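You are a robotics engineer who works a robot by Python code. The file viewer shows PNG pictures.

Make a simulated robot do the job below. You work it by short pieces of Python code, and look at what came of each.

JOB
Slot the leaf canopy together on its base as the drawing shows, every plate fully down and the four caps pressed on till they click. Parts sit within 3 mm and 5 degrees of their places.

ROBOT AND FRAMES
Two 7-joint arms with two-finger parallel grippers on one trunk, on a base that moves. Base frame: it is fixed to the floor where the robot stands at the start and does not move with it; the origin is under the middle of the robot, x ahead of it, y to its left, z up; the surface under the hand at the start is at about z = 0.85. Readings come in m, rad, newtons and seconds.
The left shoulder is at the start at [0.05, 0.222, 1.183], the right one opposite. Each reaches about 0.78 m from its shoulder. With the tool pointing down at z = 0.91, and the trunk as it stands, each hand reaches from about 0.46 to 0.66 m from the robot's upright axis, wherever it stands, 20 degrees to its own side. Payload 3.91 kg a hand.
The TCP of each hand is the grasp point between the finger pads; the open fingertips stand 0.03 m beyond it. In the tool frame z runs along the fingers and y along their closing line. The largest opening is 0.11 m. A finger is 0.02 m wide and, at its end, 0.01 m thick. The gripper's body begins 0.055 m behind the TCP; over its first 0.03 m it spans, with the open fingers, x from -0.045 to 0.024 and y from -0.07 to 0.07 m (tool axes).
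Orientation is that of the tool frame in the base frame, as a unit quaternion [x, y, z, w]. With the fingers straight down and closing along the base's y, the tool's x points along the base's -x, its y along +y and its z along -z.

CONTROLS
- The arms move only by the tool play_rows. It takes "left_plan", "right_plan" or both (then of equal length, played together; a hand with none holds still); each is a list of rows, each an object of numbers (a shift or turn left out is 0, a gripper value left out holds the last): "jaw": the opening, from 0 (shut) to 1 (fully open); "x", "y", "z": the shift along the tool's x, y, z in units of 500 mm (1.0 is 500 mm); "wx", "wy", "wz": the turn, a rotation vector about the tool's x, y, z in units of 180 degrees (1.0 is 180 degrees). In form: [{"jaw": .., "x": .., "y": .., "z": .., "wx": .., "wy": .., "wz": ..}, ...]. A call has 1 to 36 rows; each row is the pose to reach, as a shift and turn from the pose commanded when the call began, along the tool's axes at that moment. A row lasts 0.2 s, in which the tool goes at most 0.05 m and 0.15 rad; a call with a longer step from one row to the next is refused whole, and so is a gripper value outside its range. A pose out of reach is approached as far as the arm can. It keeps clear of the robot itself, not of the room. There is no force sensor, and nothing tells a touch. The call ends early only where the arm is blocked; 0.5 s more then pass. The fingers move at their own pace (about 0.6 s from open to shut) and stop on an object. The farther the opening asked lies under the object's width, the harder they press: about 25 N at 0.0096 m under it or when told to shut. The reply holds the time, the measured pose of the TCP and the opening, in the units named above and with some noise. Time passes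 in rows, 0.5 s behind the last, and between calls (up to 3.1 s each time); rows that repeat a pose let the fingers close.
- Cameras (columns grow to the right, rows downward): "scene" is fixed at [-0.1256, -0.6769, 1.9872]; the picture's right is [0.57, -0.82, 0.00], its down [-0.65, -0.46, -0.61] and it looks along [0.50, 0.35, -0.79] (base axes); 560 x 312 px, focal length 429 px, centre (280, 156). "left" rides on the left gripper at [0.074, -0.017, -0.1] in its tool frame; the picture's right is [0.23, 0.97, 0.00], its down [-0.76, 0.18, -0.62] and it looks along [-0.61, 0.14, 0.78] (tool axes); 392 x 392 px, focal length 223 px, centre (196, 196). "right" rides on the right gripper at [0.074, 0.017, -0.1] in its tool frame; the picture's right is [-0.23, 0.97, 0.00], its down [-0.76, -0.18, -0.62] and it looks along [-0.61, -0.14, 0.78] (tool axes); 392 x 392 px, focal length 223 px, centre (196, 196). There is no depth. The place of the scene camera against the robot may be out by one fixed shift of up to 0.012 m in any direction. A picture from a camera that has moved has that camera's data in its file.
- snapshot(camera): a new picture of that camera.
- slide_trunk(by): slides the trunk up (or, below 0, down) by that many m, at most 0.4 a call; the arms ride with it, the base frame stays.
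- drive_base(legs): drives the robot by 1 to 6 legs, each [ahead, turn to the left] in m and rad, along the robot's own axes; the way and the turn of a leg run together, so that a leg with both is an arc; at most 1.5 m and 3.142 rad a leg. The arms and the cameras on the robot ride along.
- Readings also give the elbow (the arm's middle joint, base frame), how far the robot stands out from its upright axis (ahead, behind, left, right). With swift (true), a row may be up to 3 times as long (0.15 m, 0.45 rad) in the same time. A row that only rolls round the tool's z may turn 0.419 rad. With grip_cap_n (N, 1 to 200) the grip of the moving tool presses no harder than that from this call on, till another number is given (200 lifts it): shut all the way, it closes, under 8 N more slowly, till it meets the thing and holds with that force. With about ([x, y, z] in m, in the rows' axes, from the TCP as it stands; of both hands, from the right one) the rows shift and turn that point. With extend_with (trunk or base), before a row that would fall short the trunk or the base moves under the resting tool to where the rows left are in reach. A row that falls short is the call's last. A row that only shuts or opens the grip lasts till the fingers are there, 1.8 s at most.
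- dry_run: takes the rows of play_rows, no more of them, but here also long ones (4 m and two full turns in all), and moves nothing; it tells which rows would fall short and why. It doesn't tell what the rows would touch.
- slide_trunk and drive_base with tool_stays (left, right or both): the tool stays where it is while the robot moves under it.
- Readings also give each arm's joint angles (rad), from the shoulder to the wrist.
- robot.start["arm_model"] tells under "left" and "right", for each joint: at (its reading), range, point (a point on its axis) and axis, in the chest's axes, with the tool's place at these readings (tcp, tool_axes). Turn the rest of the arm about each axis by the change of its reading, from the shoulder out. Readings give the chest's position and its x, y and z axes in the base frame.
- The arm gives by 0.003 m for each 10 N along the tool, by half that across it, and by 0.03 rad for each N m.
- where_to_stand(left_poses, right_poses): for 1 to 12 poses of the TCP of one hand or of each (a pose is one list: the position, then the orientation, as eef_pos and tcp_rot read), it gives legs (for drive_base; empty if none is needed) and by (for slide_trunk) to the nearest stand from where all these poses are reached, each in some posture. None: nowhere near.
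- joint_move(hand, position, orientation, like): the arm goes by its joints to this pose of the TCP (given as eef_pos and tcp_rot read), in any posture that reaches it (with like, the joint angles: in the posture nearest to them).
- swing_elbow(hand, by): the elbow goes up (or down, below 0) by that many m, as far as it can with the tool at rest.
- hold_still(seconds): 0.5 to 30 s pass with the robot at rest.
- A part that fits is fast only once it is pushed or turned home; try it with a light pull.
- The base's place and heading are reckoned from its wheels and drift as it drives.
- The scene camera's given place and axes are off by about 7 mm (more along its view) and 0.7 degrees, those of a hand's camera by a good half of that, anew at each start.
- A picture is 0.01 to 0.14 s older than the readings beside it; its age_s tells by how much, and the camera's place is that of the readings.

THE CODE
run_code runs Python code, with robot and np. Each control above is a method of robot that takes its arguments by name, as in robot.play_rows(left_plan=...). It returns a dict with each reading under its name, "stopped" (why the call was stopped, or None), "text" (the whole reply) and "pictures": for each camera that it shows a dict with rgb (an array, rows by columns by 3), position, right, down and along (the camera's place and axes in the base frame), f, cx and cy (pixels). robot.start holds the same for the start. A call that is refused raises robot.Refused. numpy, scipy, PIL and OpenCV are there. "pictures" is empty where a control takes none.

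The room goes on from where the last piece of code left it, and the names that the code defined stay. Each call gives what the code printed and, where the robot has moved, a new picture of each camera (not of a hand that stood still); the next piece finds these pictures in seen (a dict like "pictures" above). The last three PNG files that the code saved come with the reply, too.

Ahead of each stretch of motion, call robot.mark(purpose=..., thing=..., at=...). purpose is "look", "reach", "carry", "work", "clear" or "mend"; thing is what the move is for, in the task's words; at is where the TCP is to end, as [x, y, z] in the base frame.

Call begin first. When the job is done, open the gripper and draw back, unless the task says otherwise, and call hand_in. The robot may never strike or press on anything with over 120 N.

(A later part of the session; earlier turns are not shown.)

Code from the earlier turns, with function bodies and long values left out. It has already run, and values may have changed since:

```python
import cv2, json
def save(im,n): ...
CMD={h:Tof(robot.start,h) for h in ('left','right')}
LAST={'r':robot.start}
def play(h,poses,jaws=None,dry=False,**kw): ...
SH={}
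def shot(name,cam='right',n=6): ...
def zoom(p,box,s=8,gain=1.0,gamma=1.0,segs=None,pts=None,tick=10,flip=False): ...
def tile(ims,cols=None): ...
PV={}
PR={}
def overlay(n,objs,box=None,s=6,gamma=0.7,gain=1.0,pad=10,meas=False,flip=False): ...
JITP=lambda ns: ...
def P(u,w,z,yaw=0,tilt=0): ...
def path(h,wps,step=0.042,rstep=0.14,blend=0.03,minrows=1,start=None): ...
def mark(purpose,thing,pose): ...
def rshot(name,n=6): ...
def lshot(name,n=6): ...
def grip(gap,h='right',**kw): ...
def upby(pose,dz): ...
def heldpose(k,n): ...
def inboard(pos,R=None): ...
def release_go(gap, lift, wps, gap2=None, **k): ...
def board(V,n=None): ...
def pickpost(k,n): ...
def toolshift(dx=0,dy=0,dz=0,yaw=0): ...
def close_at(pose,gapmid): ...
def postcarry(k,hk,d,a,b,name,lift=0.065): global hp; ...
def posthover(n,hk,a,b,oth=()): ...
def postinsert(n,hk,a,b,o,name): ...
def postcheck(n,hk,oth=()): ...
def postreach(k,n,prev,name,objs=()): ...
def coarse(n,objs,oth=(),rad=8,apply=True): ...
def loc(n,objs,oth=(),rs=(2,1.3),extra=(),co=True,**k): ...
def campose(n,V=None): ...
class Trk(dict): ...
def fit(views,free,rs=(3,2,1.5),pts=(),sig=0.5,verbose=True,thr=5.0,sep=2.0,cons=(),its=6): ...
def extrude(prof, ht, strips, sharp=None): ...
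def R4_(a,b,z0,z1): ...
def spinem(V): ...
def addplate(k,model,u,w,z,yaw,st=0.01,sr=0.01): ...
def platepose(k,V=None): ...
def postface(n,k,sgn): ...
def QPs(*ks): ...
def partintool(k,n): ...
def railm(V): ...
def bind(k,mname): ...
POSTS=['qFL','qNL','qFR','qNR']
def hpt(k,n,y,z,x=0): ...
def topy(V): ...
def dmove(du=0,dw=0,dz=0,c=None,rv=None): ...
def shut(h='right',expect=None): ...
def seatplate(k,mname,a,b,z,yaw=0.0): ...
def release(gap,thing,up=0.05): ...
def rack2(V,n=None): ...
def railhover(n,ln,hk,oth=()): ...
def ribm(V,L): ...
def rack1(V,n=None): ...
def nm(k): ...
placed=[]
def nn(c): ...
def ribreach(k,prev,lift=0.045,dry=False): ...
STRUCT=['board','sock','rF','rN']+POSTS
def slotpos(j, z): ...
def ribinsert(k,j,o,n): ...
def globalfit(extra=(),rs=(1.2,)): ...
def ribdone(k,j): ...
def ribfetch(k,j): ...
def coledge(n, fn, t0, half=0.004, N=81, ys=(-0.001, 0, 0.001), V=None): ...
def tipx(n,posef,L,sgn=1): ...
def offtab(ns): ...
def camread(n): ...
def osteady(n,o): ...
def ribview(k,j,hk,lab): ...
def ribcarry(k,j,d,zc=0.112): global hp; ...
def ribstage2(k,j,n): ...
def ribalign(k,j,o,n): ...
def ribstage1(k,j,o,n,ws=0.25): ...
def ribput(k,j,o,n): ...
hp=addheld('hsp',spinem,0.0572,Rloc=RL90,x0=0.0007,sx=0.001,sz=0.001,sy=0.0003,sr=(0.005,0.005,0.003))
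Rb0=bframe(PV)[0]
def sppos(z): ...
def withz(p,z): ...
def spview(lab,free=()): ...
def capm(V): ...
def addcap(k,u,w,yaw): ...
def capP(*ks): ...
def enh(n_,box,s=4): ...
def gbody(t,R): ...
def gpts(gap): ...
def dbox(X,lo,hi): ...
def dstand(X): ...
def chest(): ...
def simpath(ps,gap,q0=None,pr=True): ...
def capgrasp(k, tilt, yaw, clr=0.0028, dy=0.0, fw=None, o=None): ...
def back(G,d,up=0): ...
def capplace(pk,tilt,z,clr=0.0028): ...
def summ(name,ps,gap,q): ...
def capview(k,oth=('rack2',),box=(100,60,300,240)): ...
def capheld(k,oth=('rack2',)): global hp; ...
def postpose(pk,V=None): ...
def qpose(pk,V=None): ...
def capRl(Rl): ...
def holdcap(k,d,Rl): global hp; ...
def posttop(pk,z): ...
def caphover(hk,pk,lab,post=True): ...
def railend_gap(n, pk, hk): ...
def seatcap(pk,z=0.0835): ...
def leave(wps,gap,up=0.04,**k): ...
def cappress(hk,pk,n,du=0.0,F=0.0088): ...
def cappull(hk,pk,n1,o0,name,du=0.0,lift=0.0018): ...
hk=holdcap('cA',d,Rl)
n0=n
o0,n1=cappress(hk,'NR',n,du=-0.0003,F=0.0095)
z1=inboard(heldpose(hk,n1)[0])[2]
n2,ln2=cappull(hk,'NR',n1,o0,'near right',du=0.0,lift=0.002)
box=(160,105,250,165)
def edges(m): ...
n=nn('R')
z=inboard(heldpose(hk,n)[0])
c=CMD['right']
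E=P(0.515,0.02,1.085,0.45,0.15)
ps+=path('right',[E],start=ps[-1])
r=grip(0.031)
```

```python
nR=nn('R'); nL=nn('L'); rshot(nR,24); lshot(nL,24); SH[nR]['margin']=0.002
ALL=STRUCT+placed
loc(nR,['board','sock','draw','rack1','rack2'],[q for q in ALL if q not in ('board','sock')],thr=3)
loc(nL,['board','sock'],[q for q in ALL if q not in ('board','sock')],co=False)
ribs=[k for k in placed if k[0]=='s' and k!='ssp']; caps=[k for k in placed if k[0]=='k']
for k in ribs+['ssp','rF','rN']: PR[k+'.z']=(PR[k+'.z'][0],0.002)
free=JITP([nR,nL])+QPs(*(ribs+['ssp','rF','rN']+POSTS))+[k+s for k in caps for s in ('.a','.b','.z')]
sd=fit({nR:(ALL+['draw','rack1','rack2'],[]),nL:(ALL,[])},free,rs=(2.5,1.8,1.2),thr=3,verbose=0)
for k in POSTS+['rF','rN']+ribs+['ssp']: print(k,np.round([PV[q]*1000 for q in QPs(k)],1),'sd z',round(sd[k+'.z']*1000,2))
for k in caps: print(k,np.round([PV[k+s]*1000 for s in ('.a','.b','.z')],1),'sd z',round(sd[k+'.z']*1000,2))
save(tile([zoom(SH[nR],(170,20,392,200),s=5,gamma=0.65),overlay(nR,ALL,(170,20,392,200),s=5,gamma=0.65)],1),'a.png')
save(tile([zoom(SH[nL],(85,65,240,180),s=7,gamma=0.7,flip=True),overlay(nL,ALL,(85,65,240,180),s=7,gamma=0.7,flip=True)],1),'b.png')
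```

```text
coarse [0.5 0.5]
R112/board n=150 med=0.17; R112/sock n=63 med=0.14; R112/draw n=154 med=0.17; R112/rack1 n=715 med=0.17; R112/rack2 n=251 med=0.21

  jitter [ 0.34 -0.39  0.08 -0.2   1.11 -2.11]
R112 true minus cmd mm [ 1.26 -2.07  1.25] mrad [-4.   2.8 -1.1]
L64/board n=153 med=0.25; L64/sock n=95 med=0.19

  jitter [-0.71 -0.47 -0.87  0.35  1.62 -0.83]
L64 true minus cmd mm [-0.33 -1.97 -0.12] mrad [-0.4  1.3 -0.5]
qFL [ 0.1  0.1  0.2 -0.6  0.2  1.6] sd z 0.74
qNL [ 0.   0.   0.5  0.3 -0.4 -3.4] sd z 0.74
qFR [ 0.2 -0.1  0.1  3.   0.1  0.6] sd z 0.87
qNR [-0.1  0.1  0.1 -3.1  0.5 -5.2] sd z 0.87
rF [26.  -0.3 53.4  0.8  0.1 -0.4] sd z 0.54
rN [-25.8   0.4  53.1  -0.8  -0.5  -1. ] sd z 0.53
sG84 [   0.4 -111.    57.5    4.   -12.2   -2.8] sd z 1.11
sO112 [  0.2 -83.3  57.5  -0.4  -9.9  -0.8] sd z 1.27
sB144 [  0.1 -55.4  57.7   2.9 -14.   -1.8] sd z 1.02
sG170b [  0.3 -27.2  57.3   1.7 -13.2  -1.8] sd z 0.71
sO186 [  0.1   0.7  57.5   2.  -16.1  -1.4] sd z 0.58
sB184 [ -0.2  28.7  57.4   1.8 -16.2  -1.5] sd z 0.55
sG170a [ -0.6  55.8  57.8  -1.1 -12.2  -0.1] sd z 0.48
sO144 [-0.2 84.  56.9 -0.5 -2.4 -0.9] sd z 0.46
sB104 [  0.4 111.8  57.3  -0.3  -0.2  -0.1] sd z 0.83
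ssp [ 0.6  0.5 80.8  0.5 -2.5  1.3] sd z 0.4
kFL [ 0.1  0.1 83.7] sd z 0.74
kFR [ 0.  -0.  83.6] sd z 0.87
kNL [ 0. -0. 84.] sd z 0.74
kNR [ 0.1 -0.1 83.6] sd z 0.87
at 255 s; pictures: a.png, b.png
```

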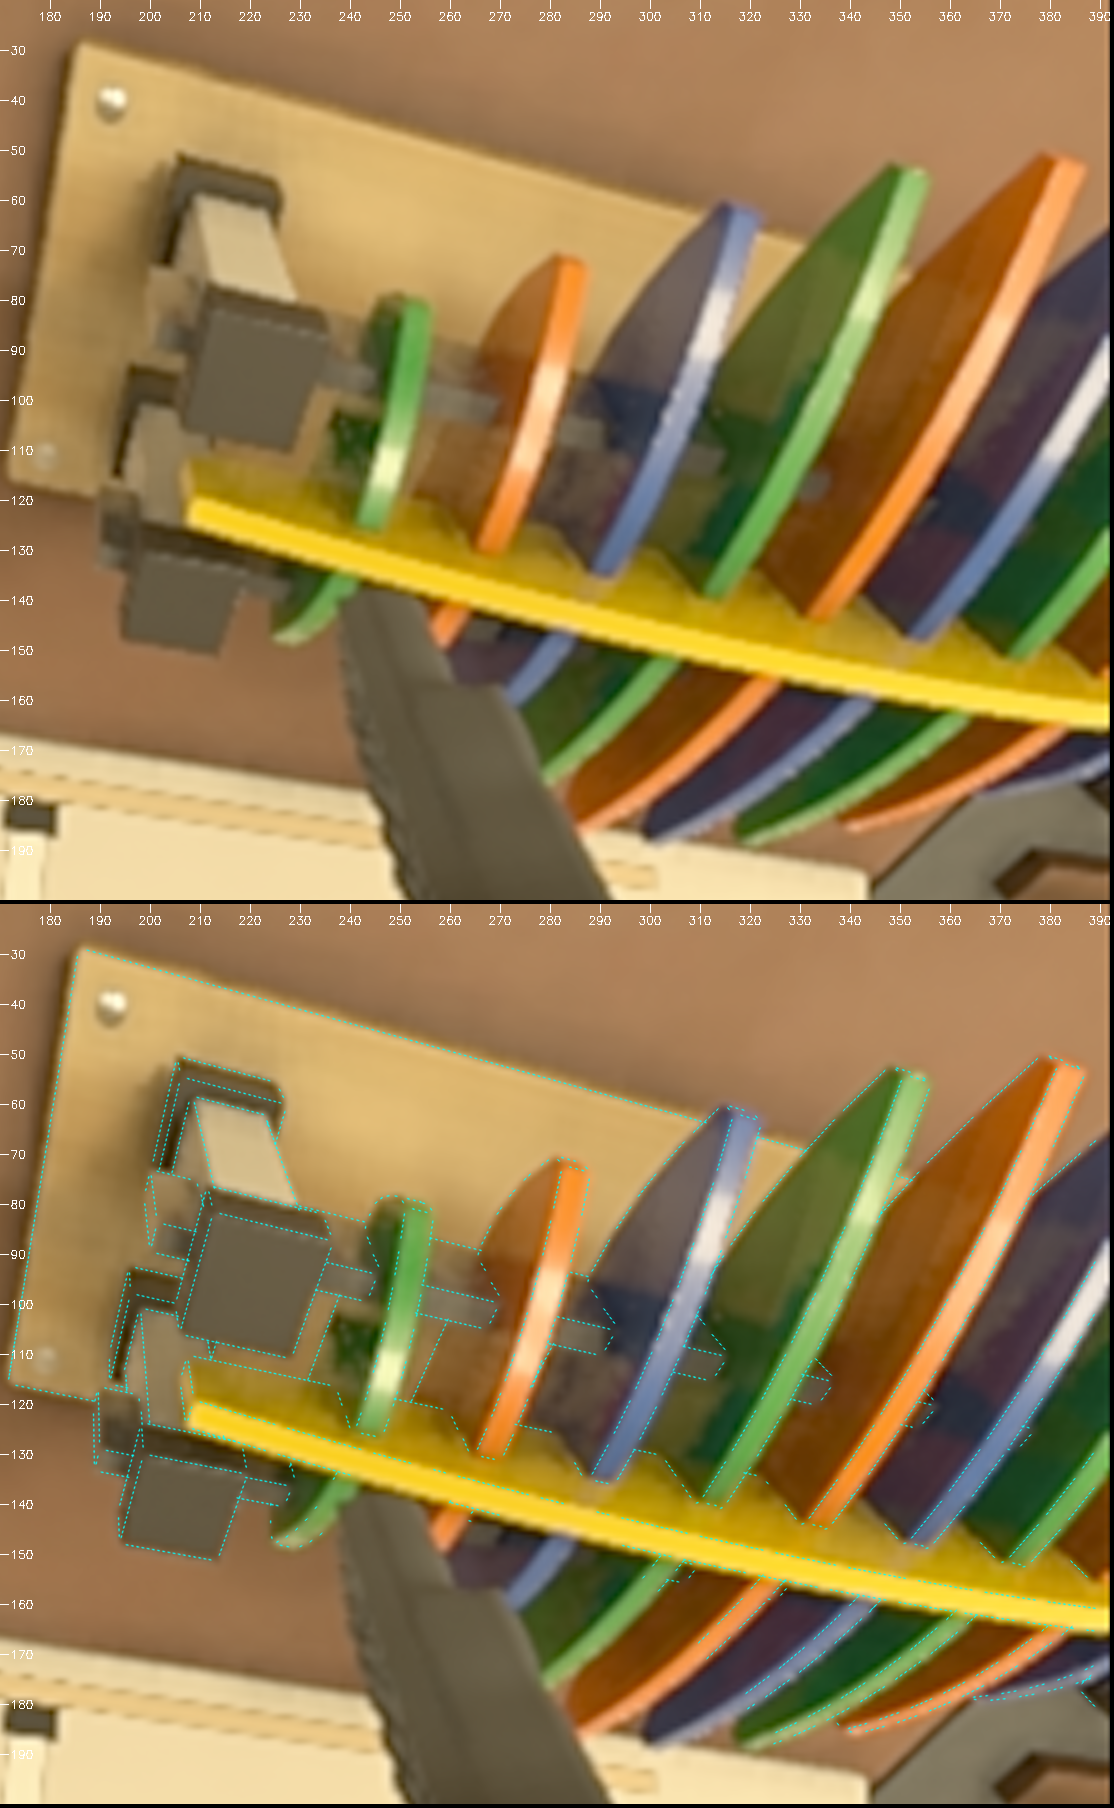

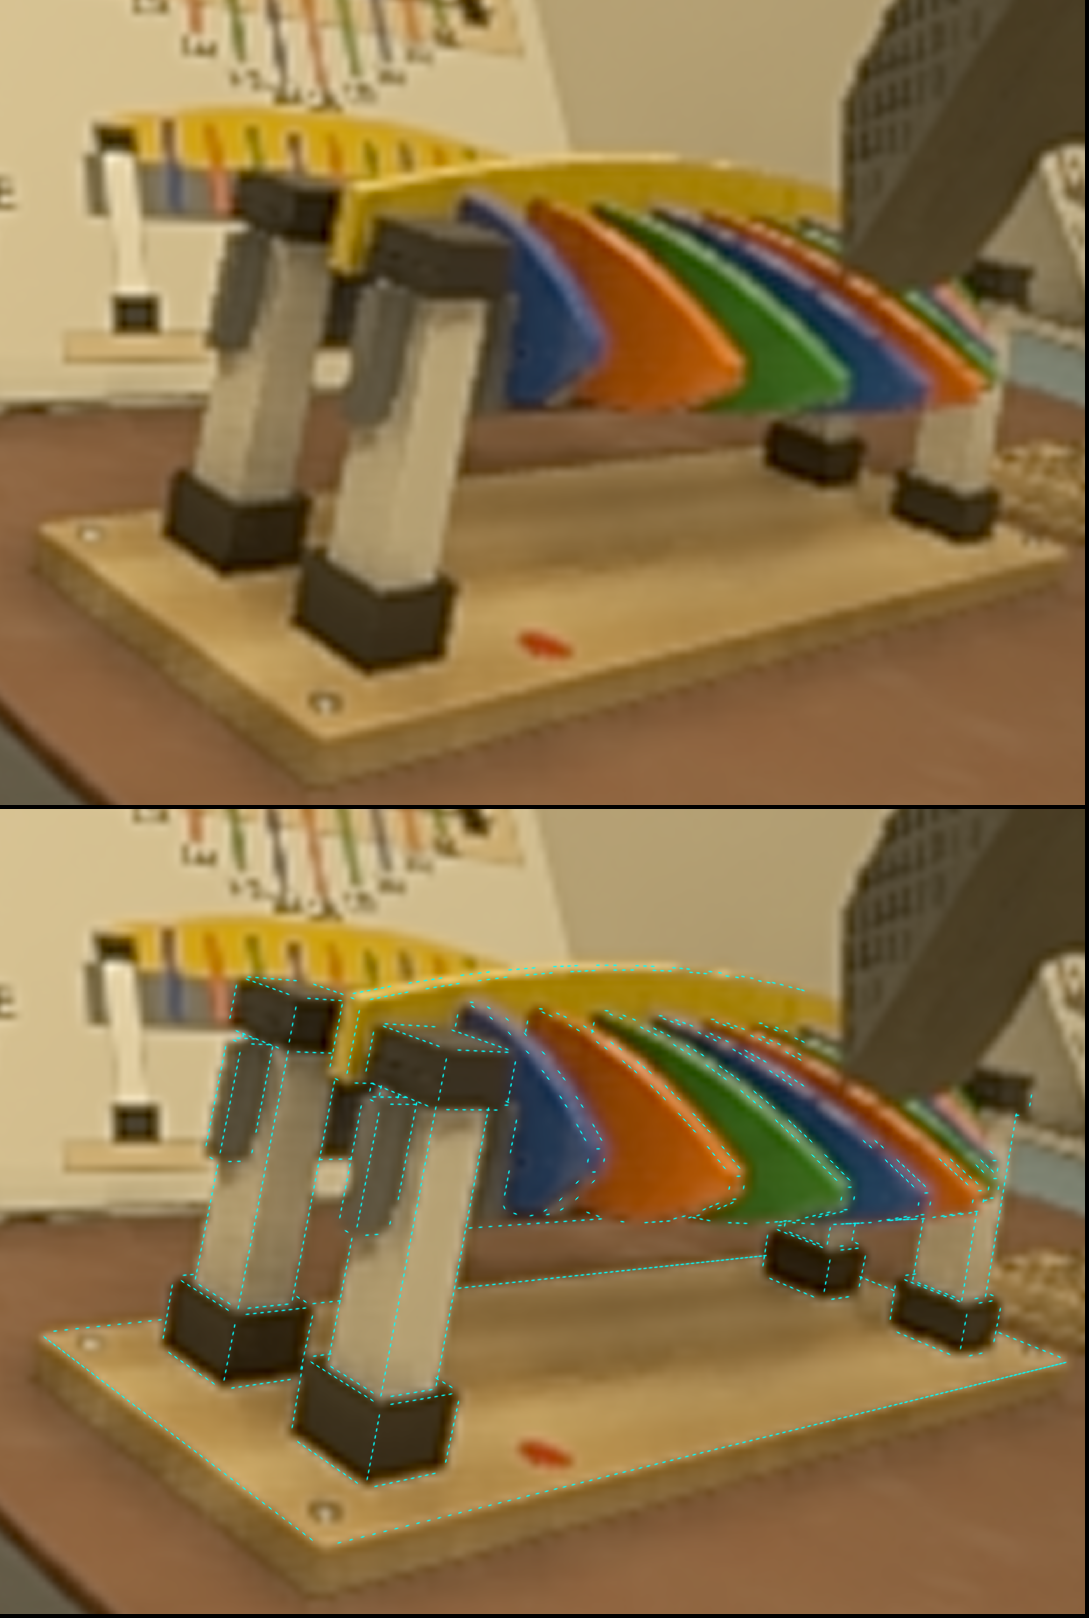

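```python
shot('S7','scene',8)
a=robot.start['pictures']['scene']['rgb']; b=SH['S7']['rgb']
up=lambda x:cv2.resize(np.asarray(x).astype(np.uint8),None,fx=2,fy=2,interpolation=cv2.INTER_CUBIC)
save(tile([up(a),up(b)],1),'a.png')
print(LAST['r']['right_finger_gap'],LAST['r']['left_finger_gap'])
```

```text
0.0601 0.11
at 255 s; pictures: a.png
```

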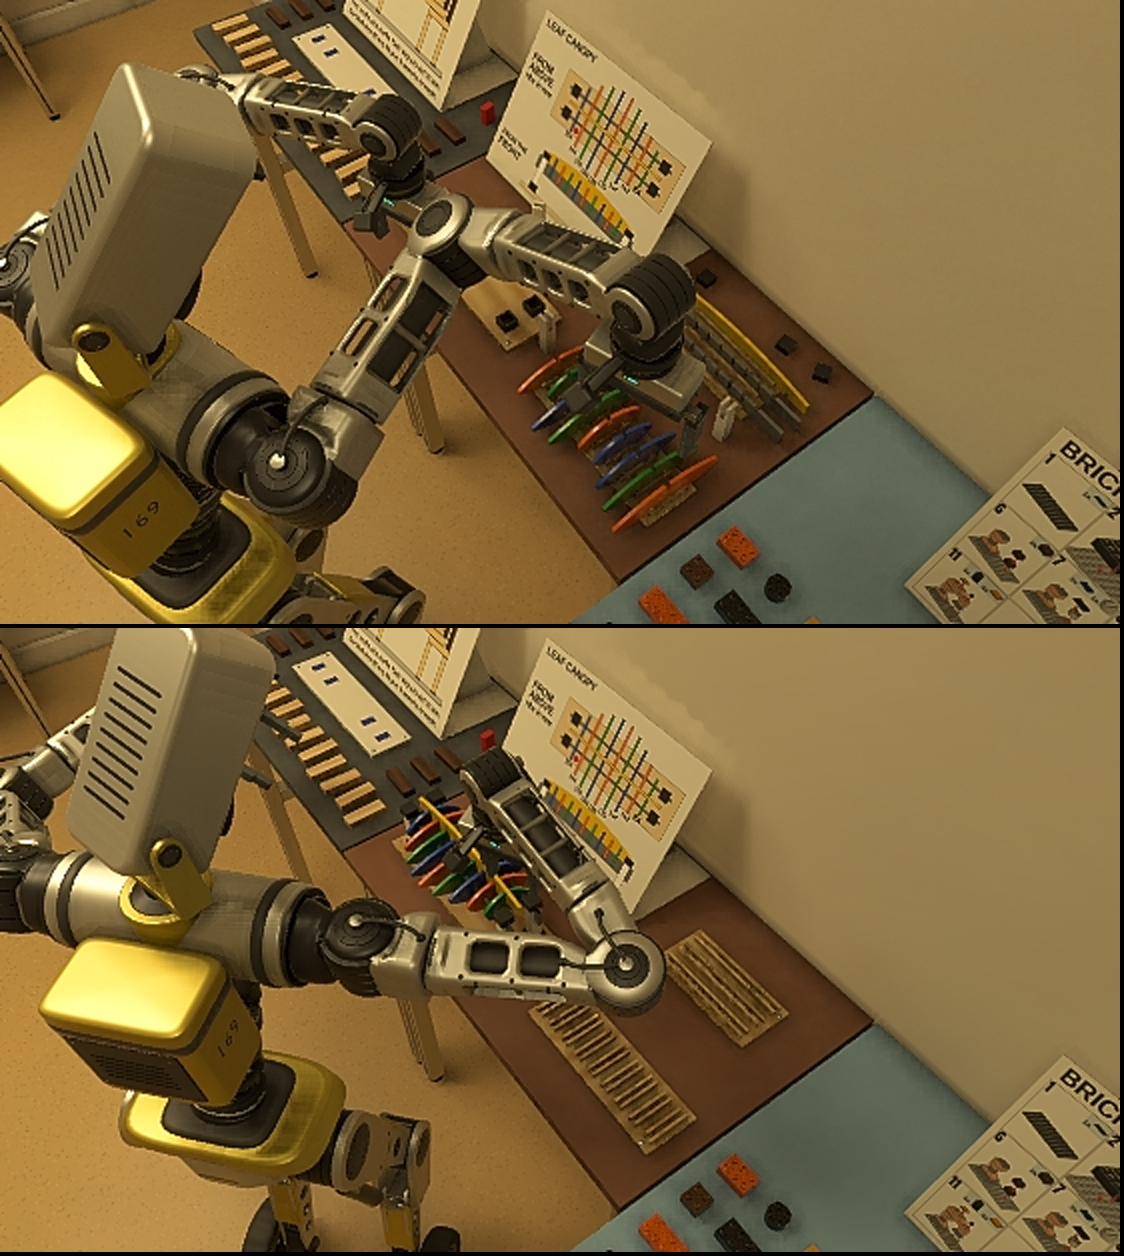

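Request:
hand_in()

```text
Handed in.
```

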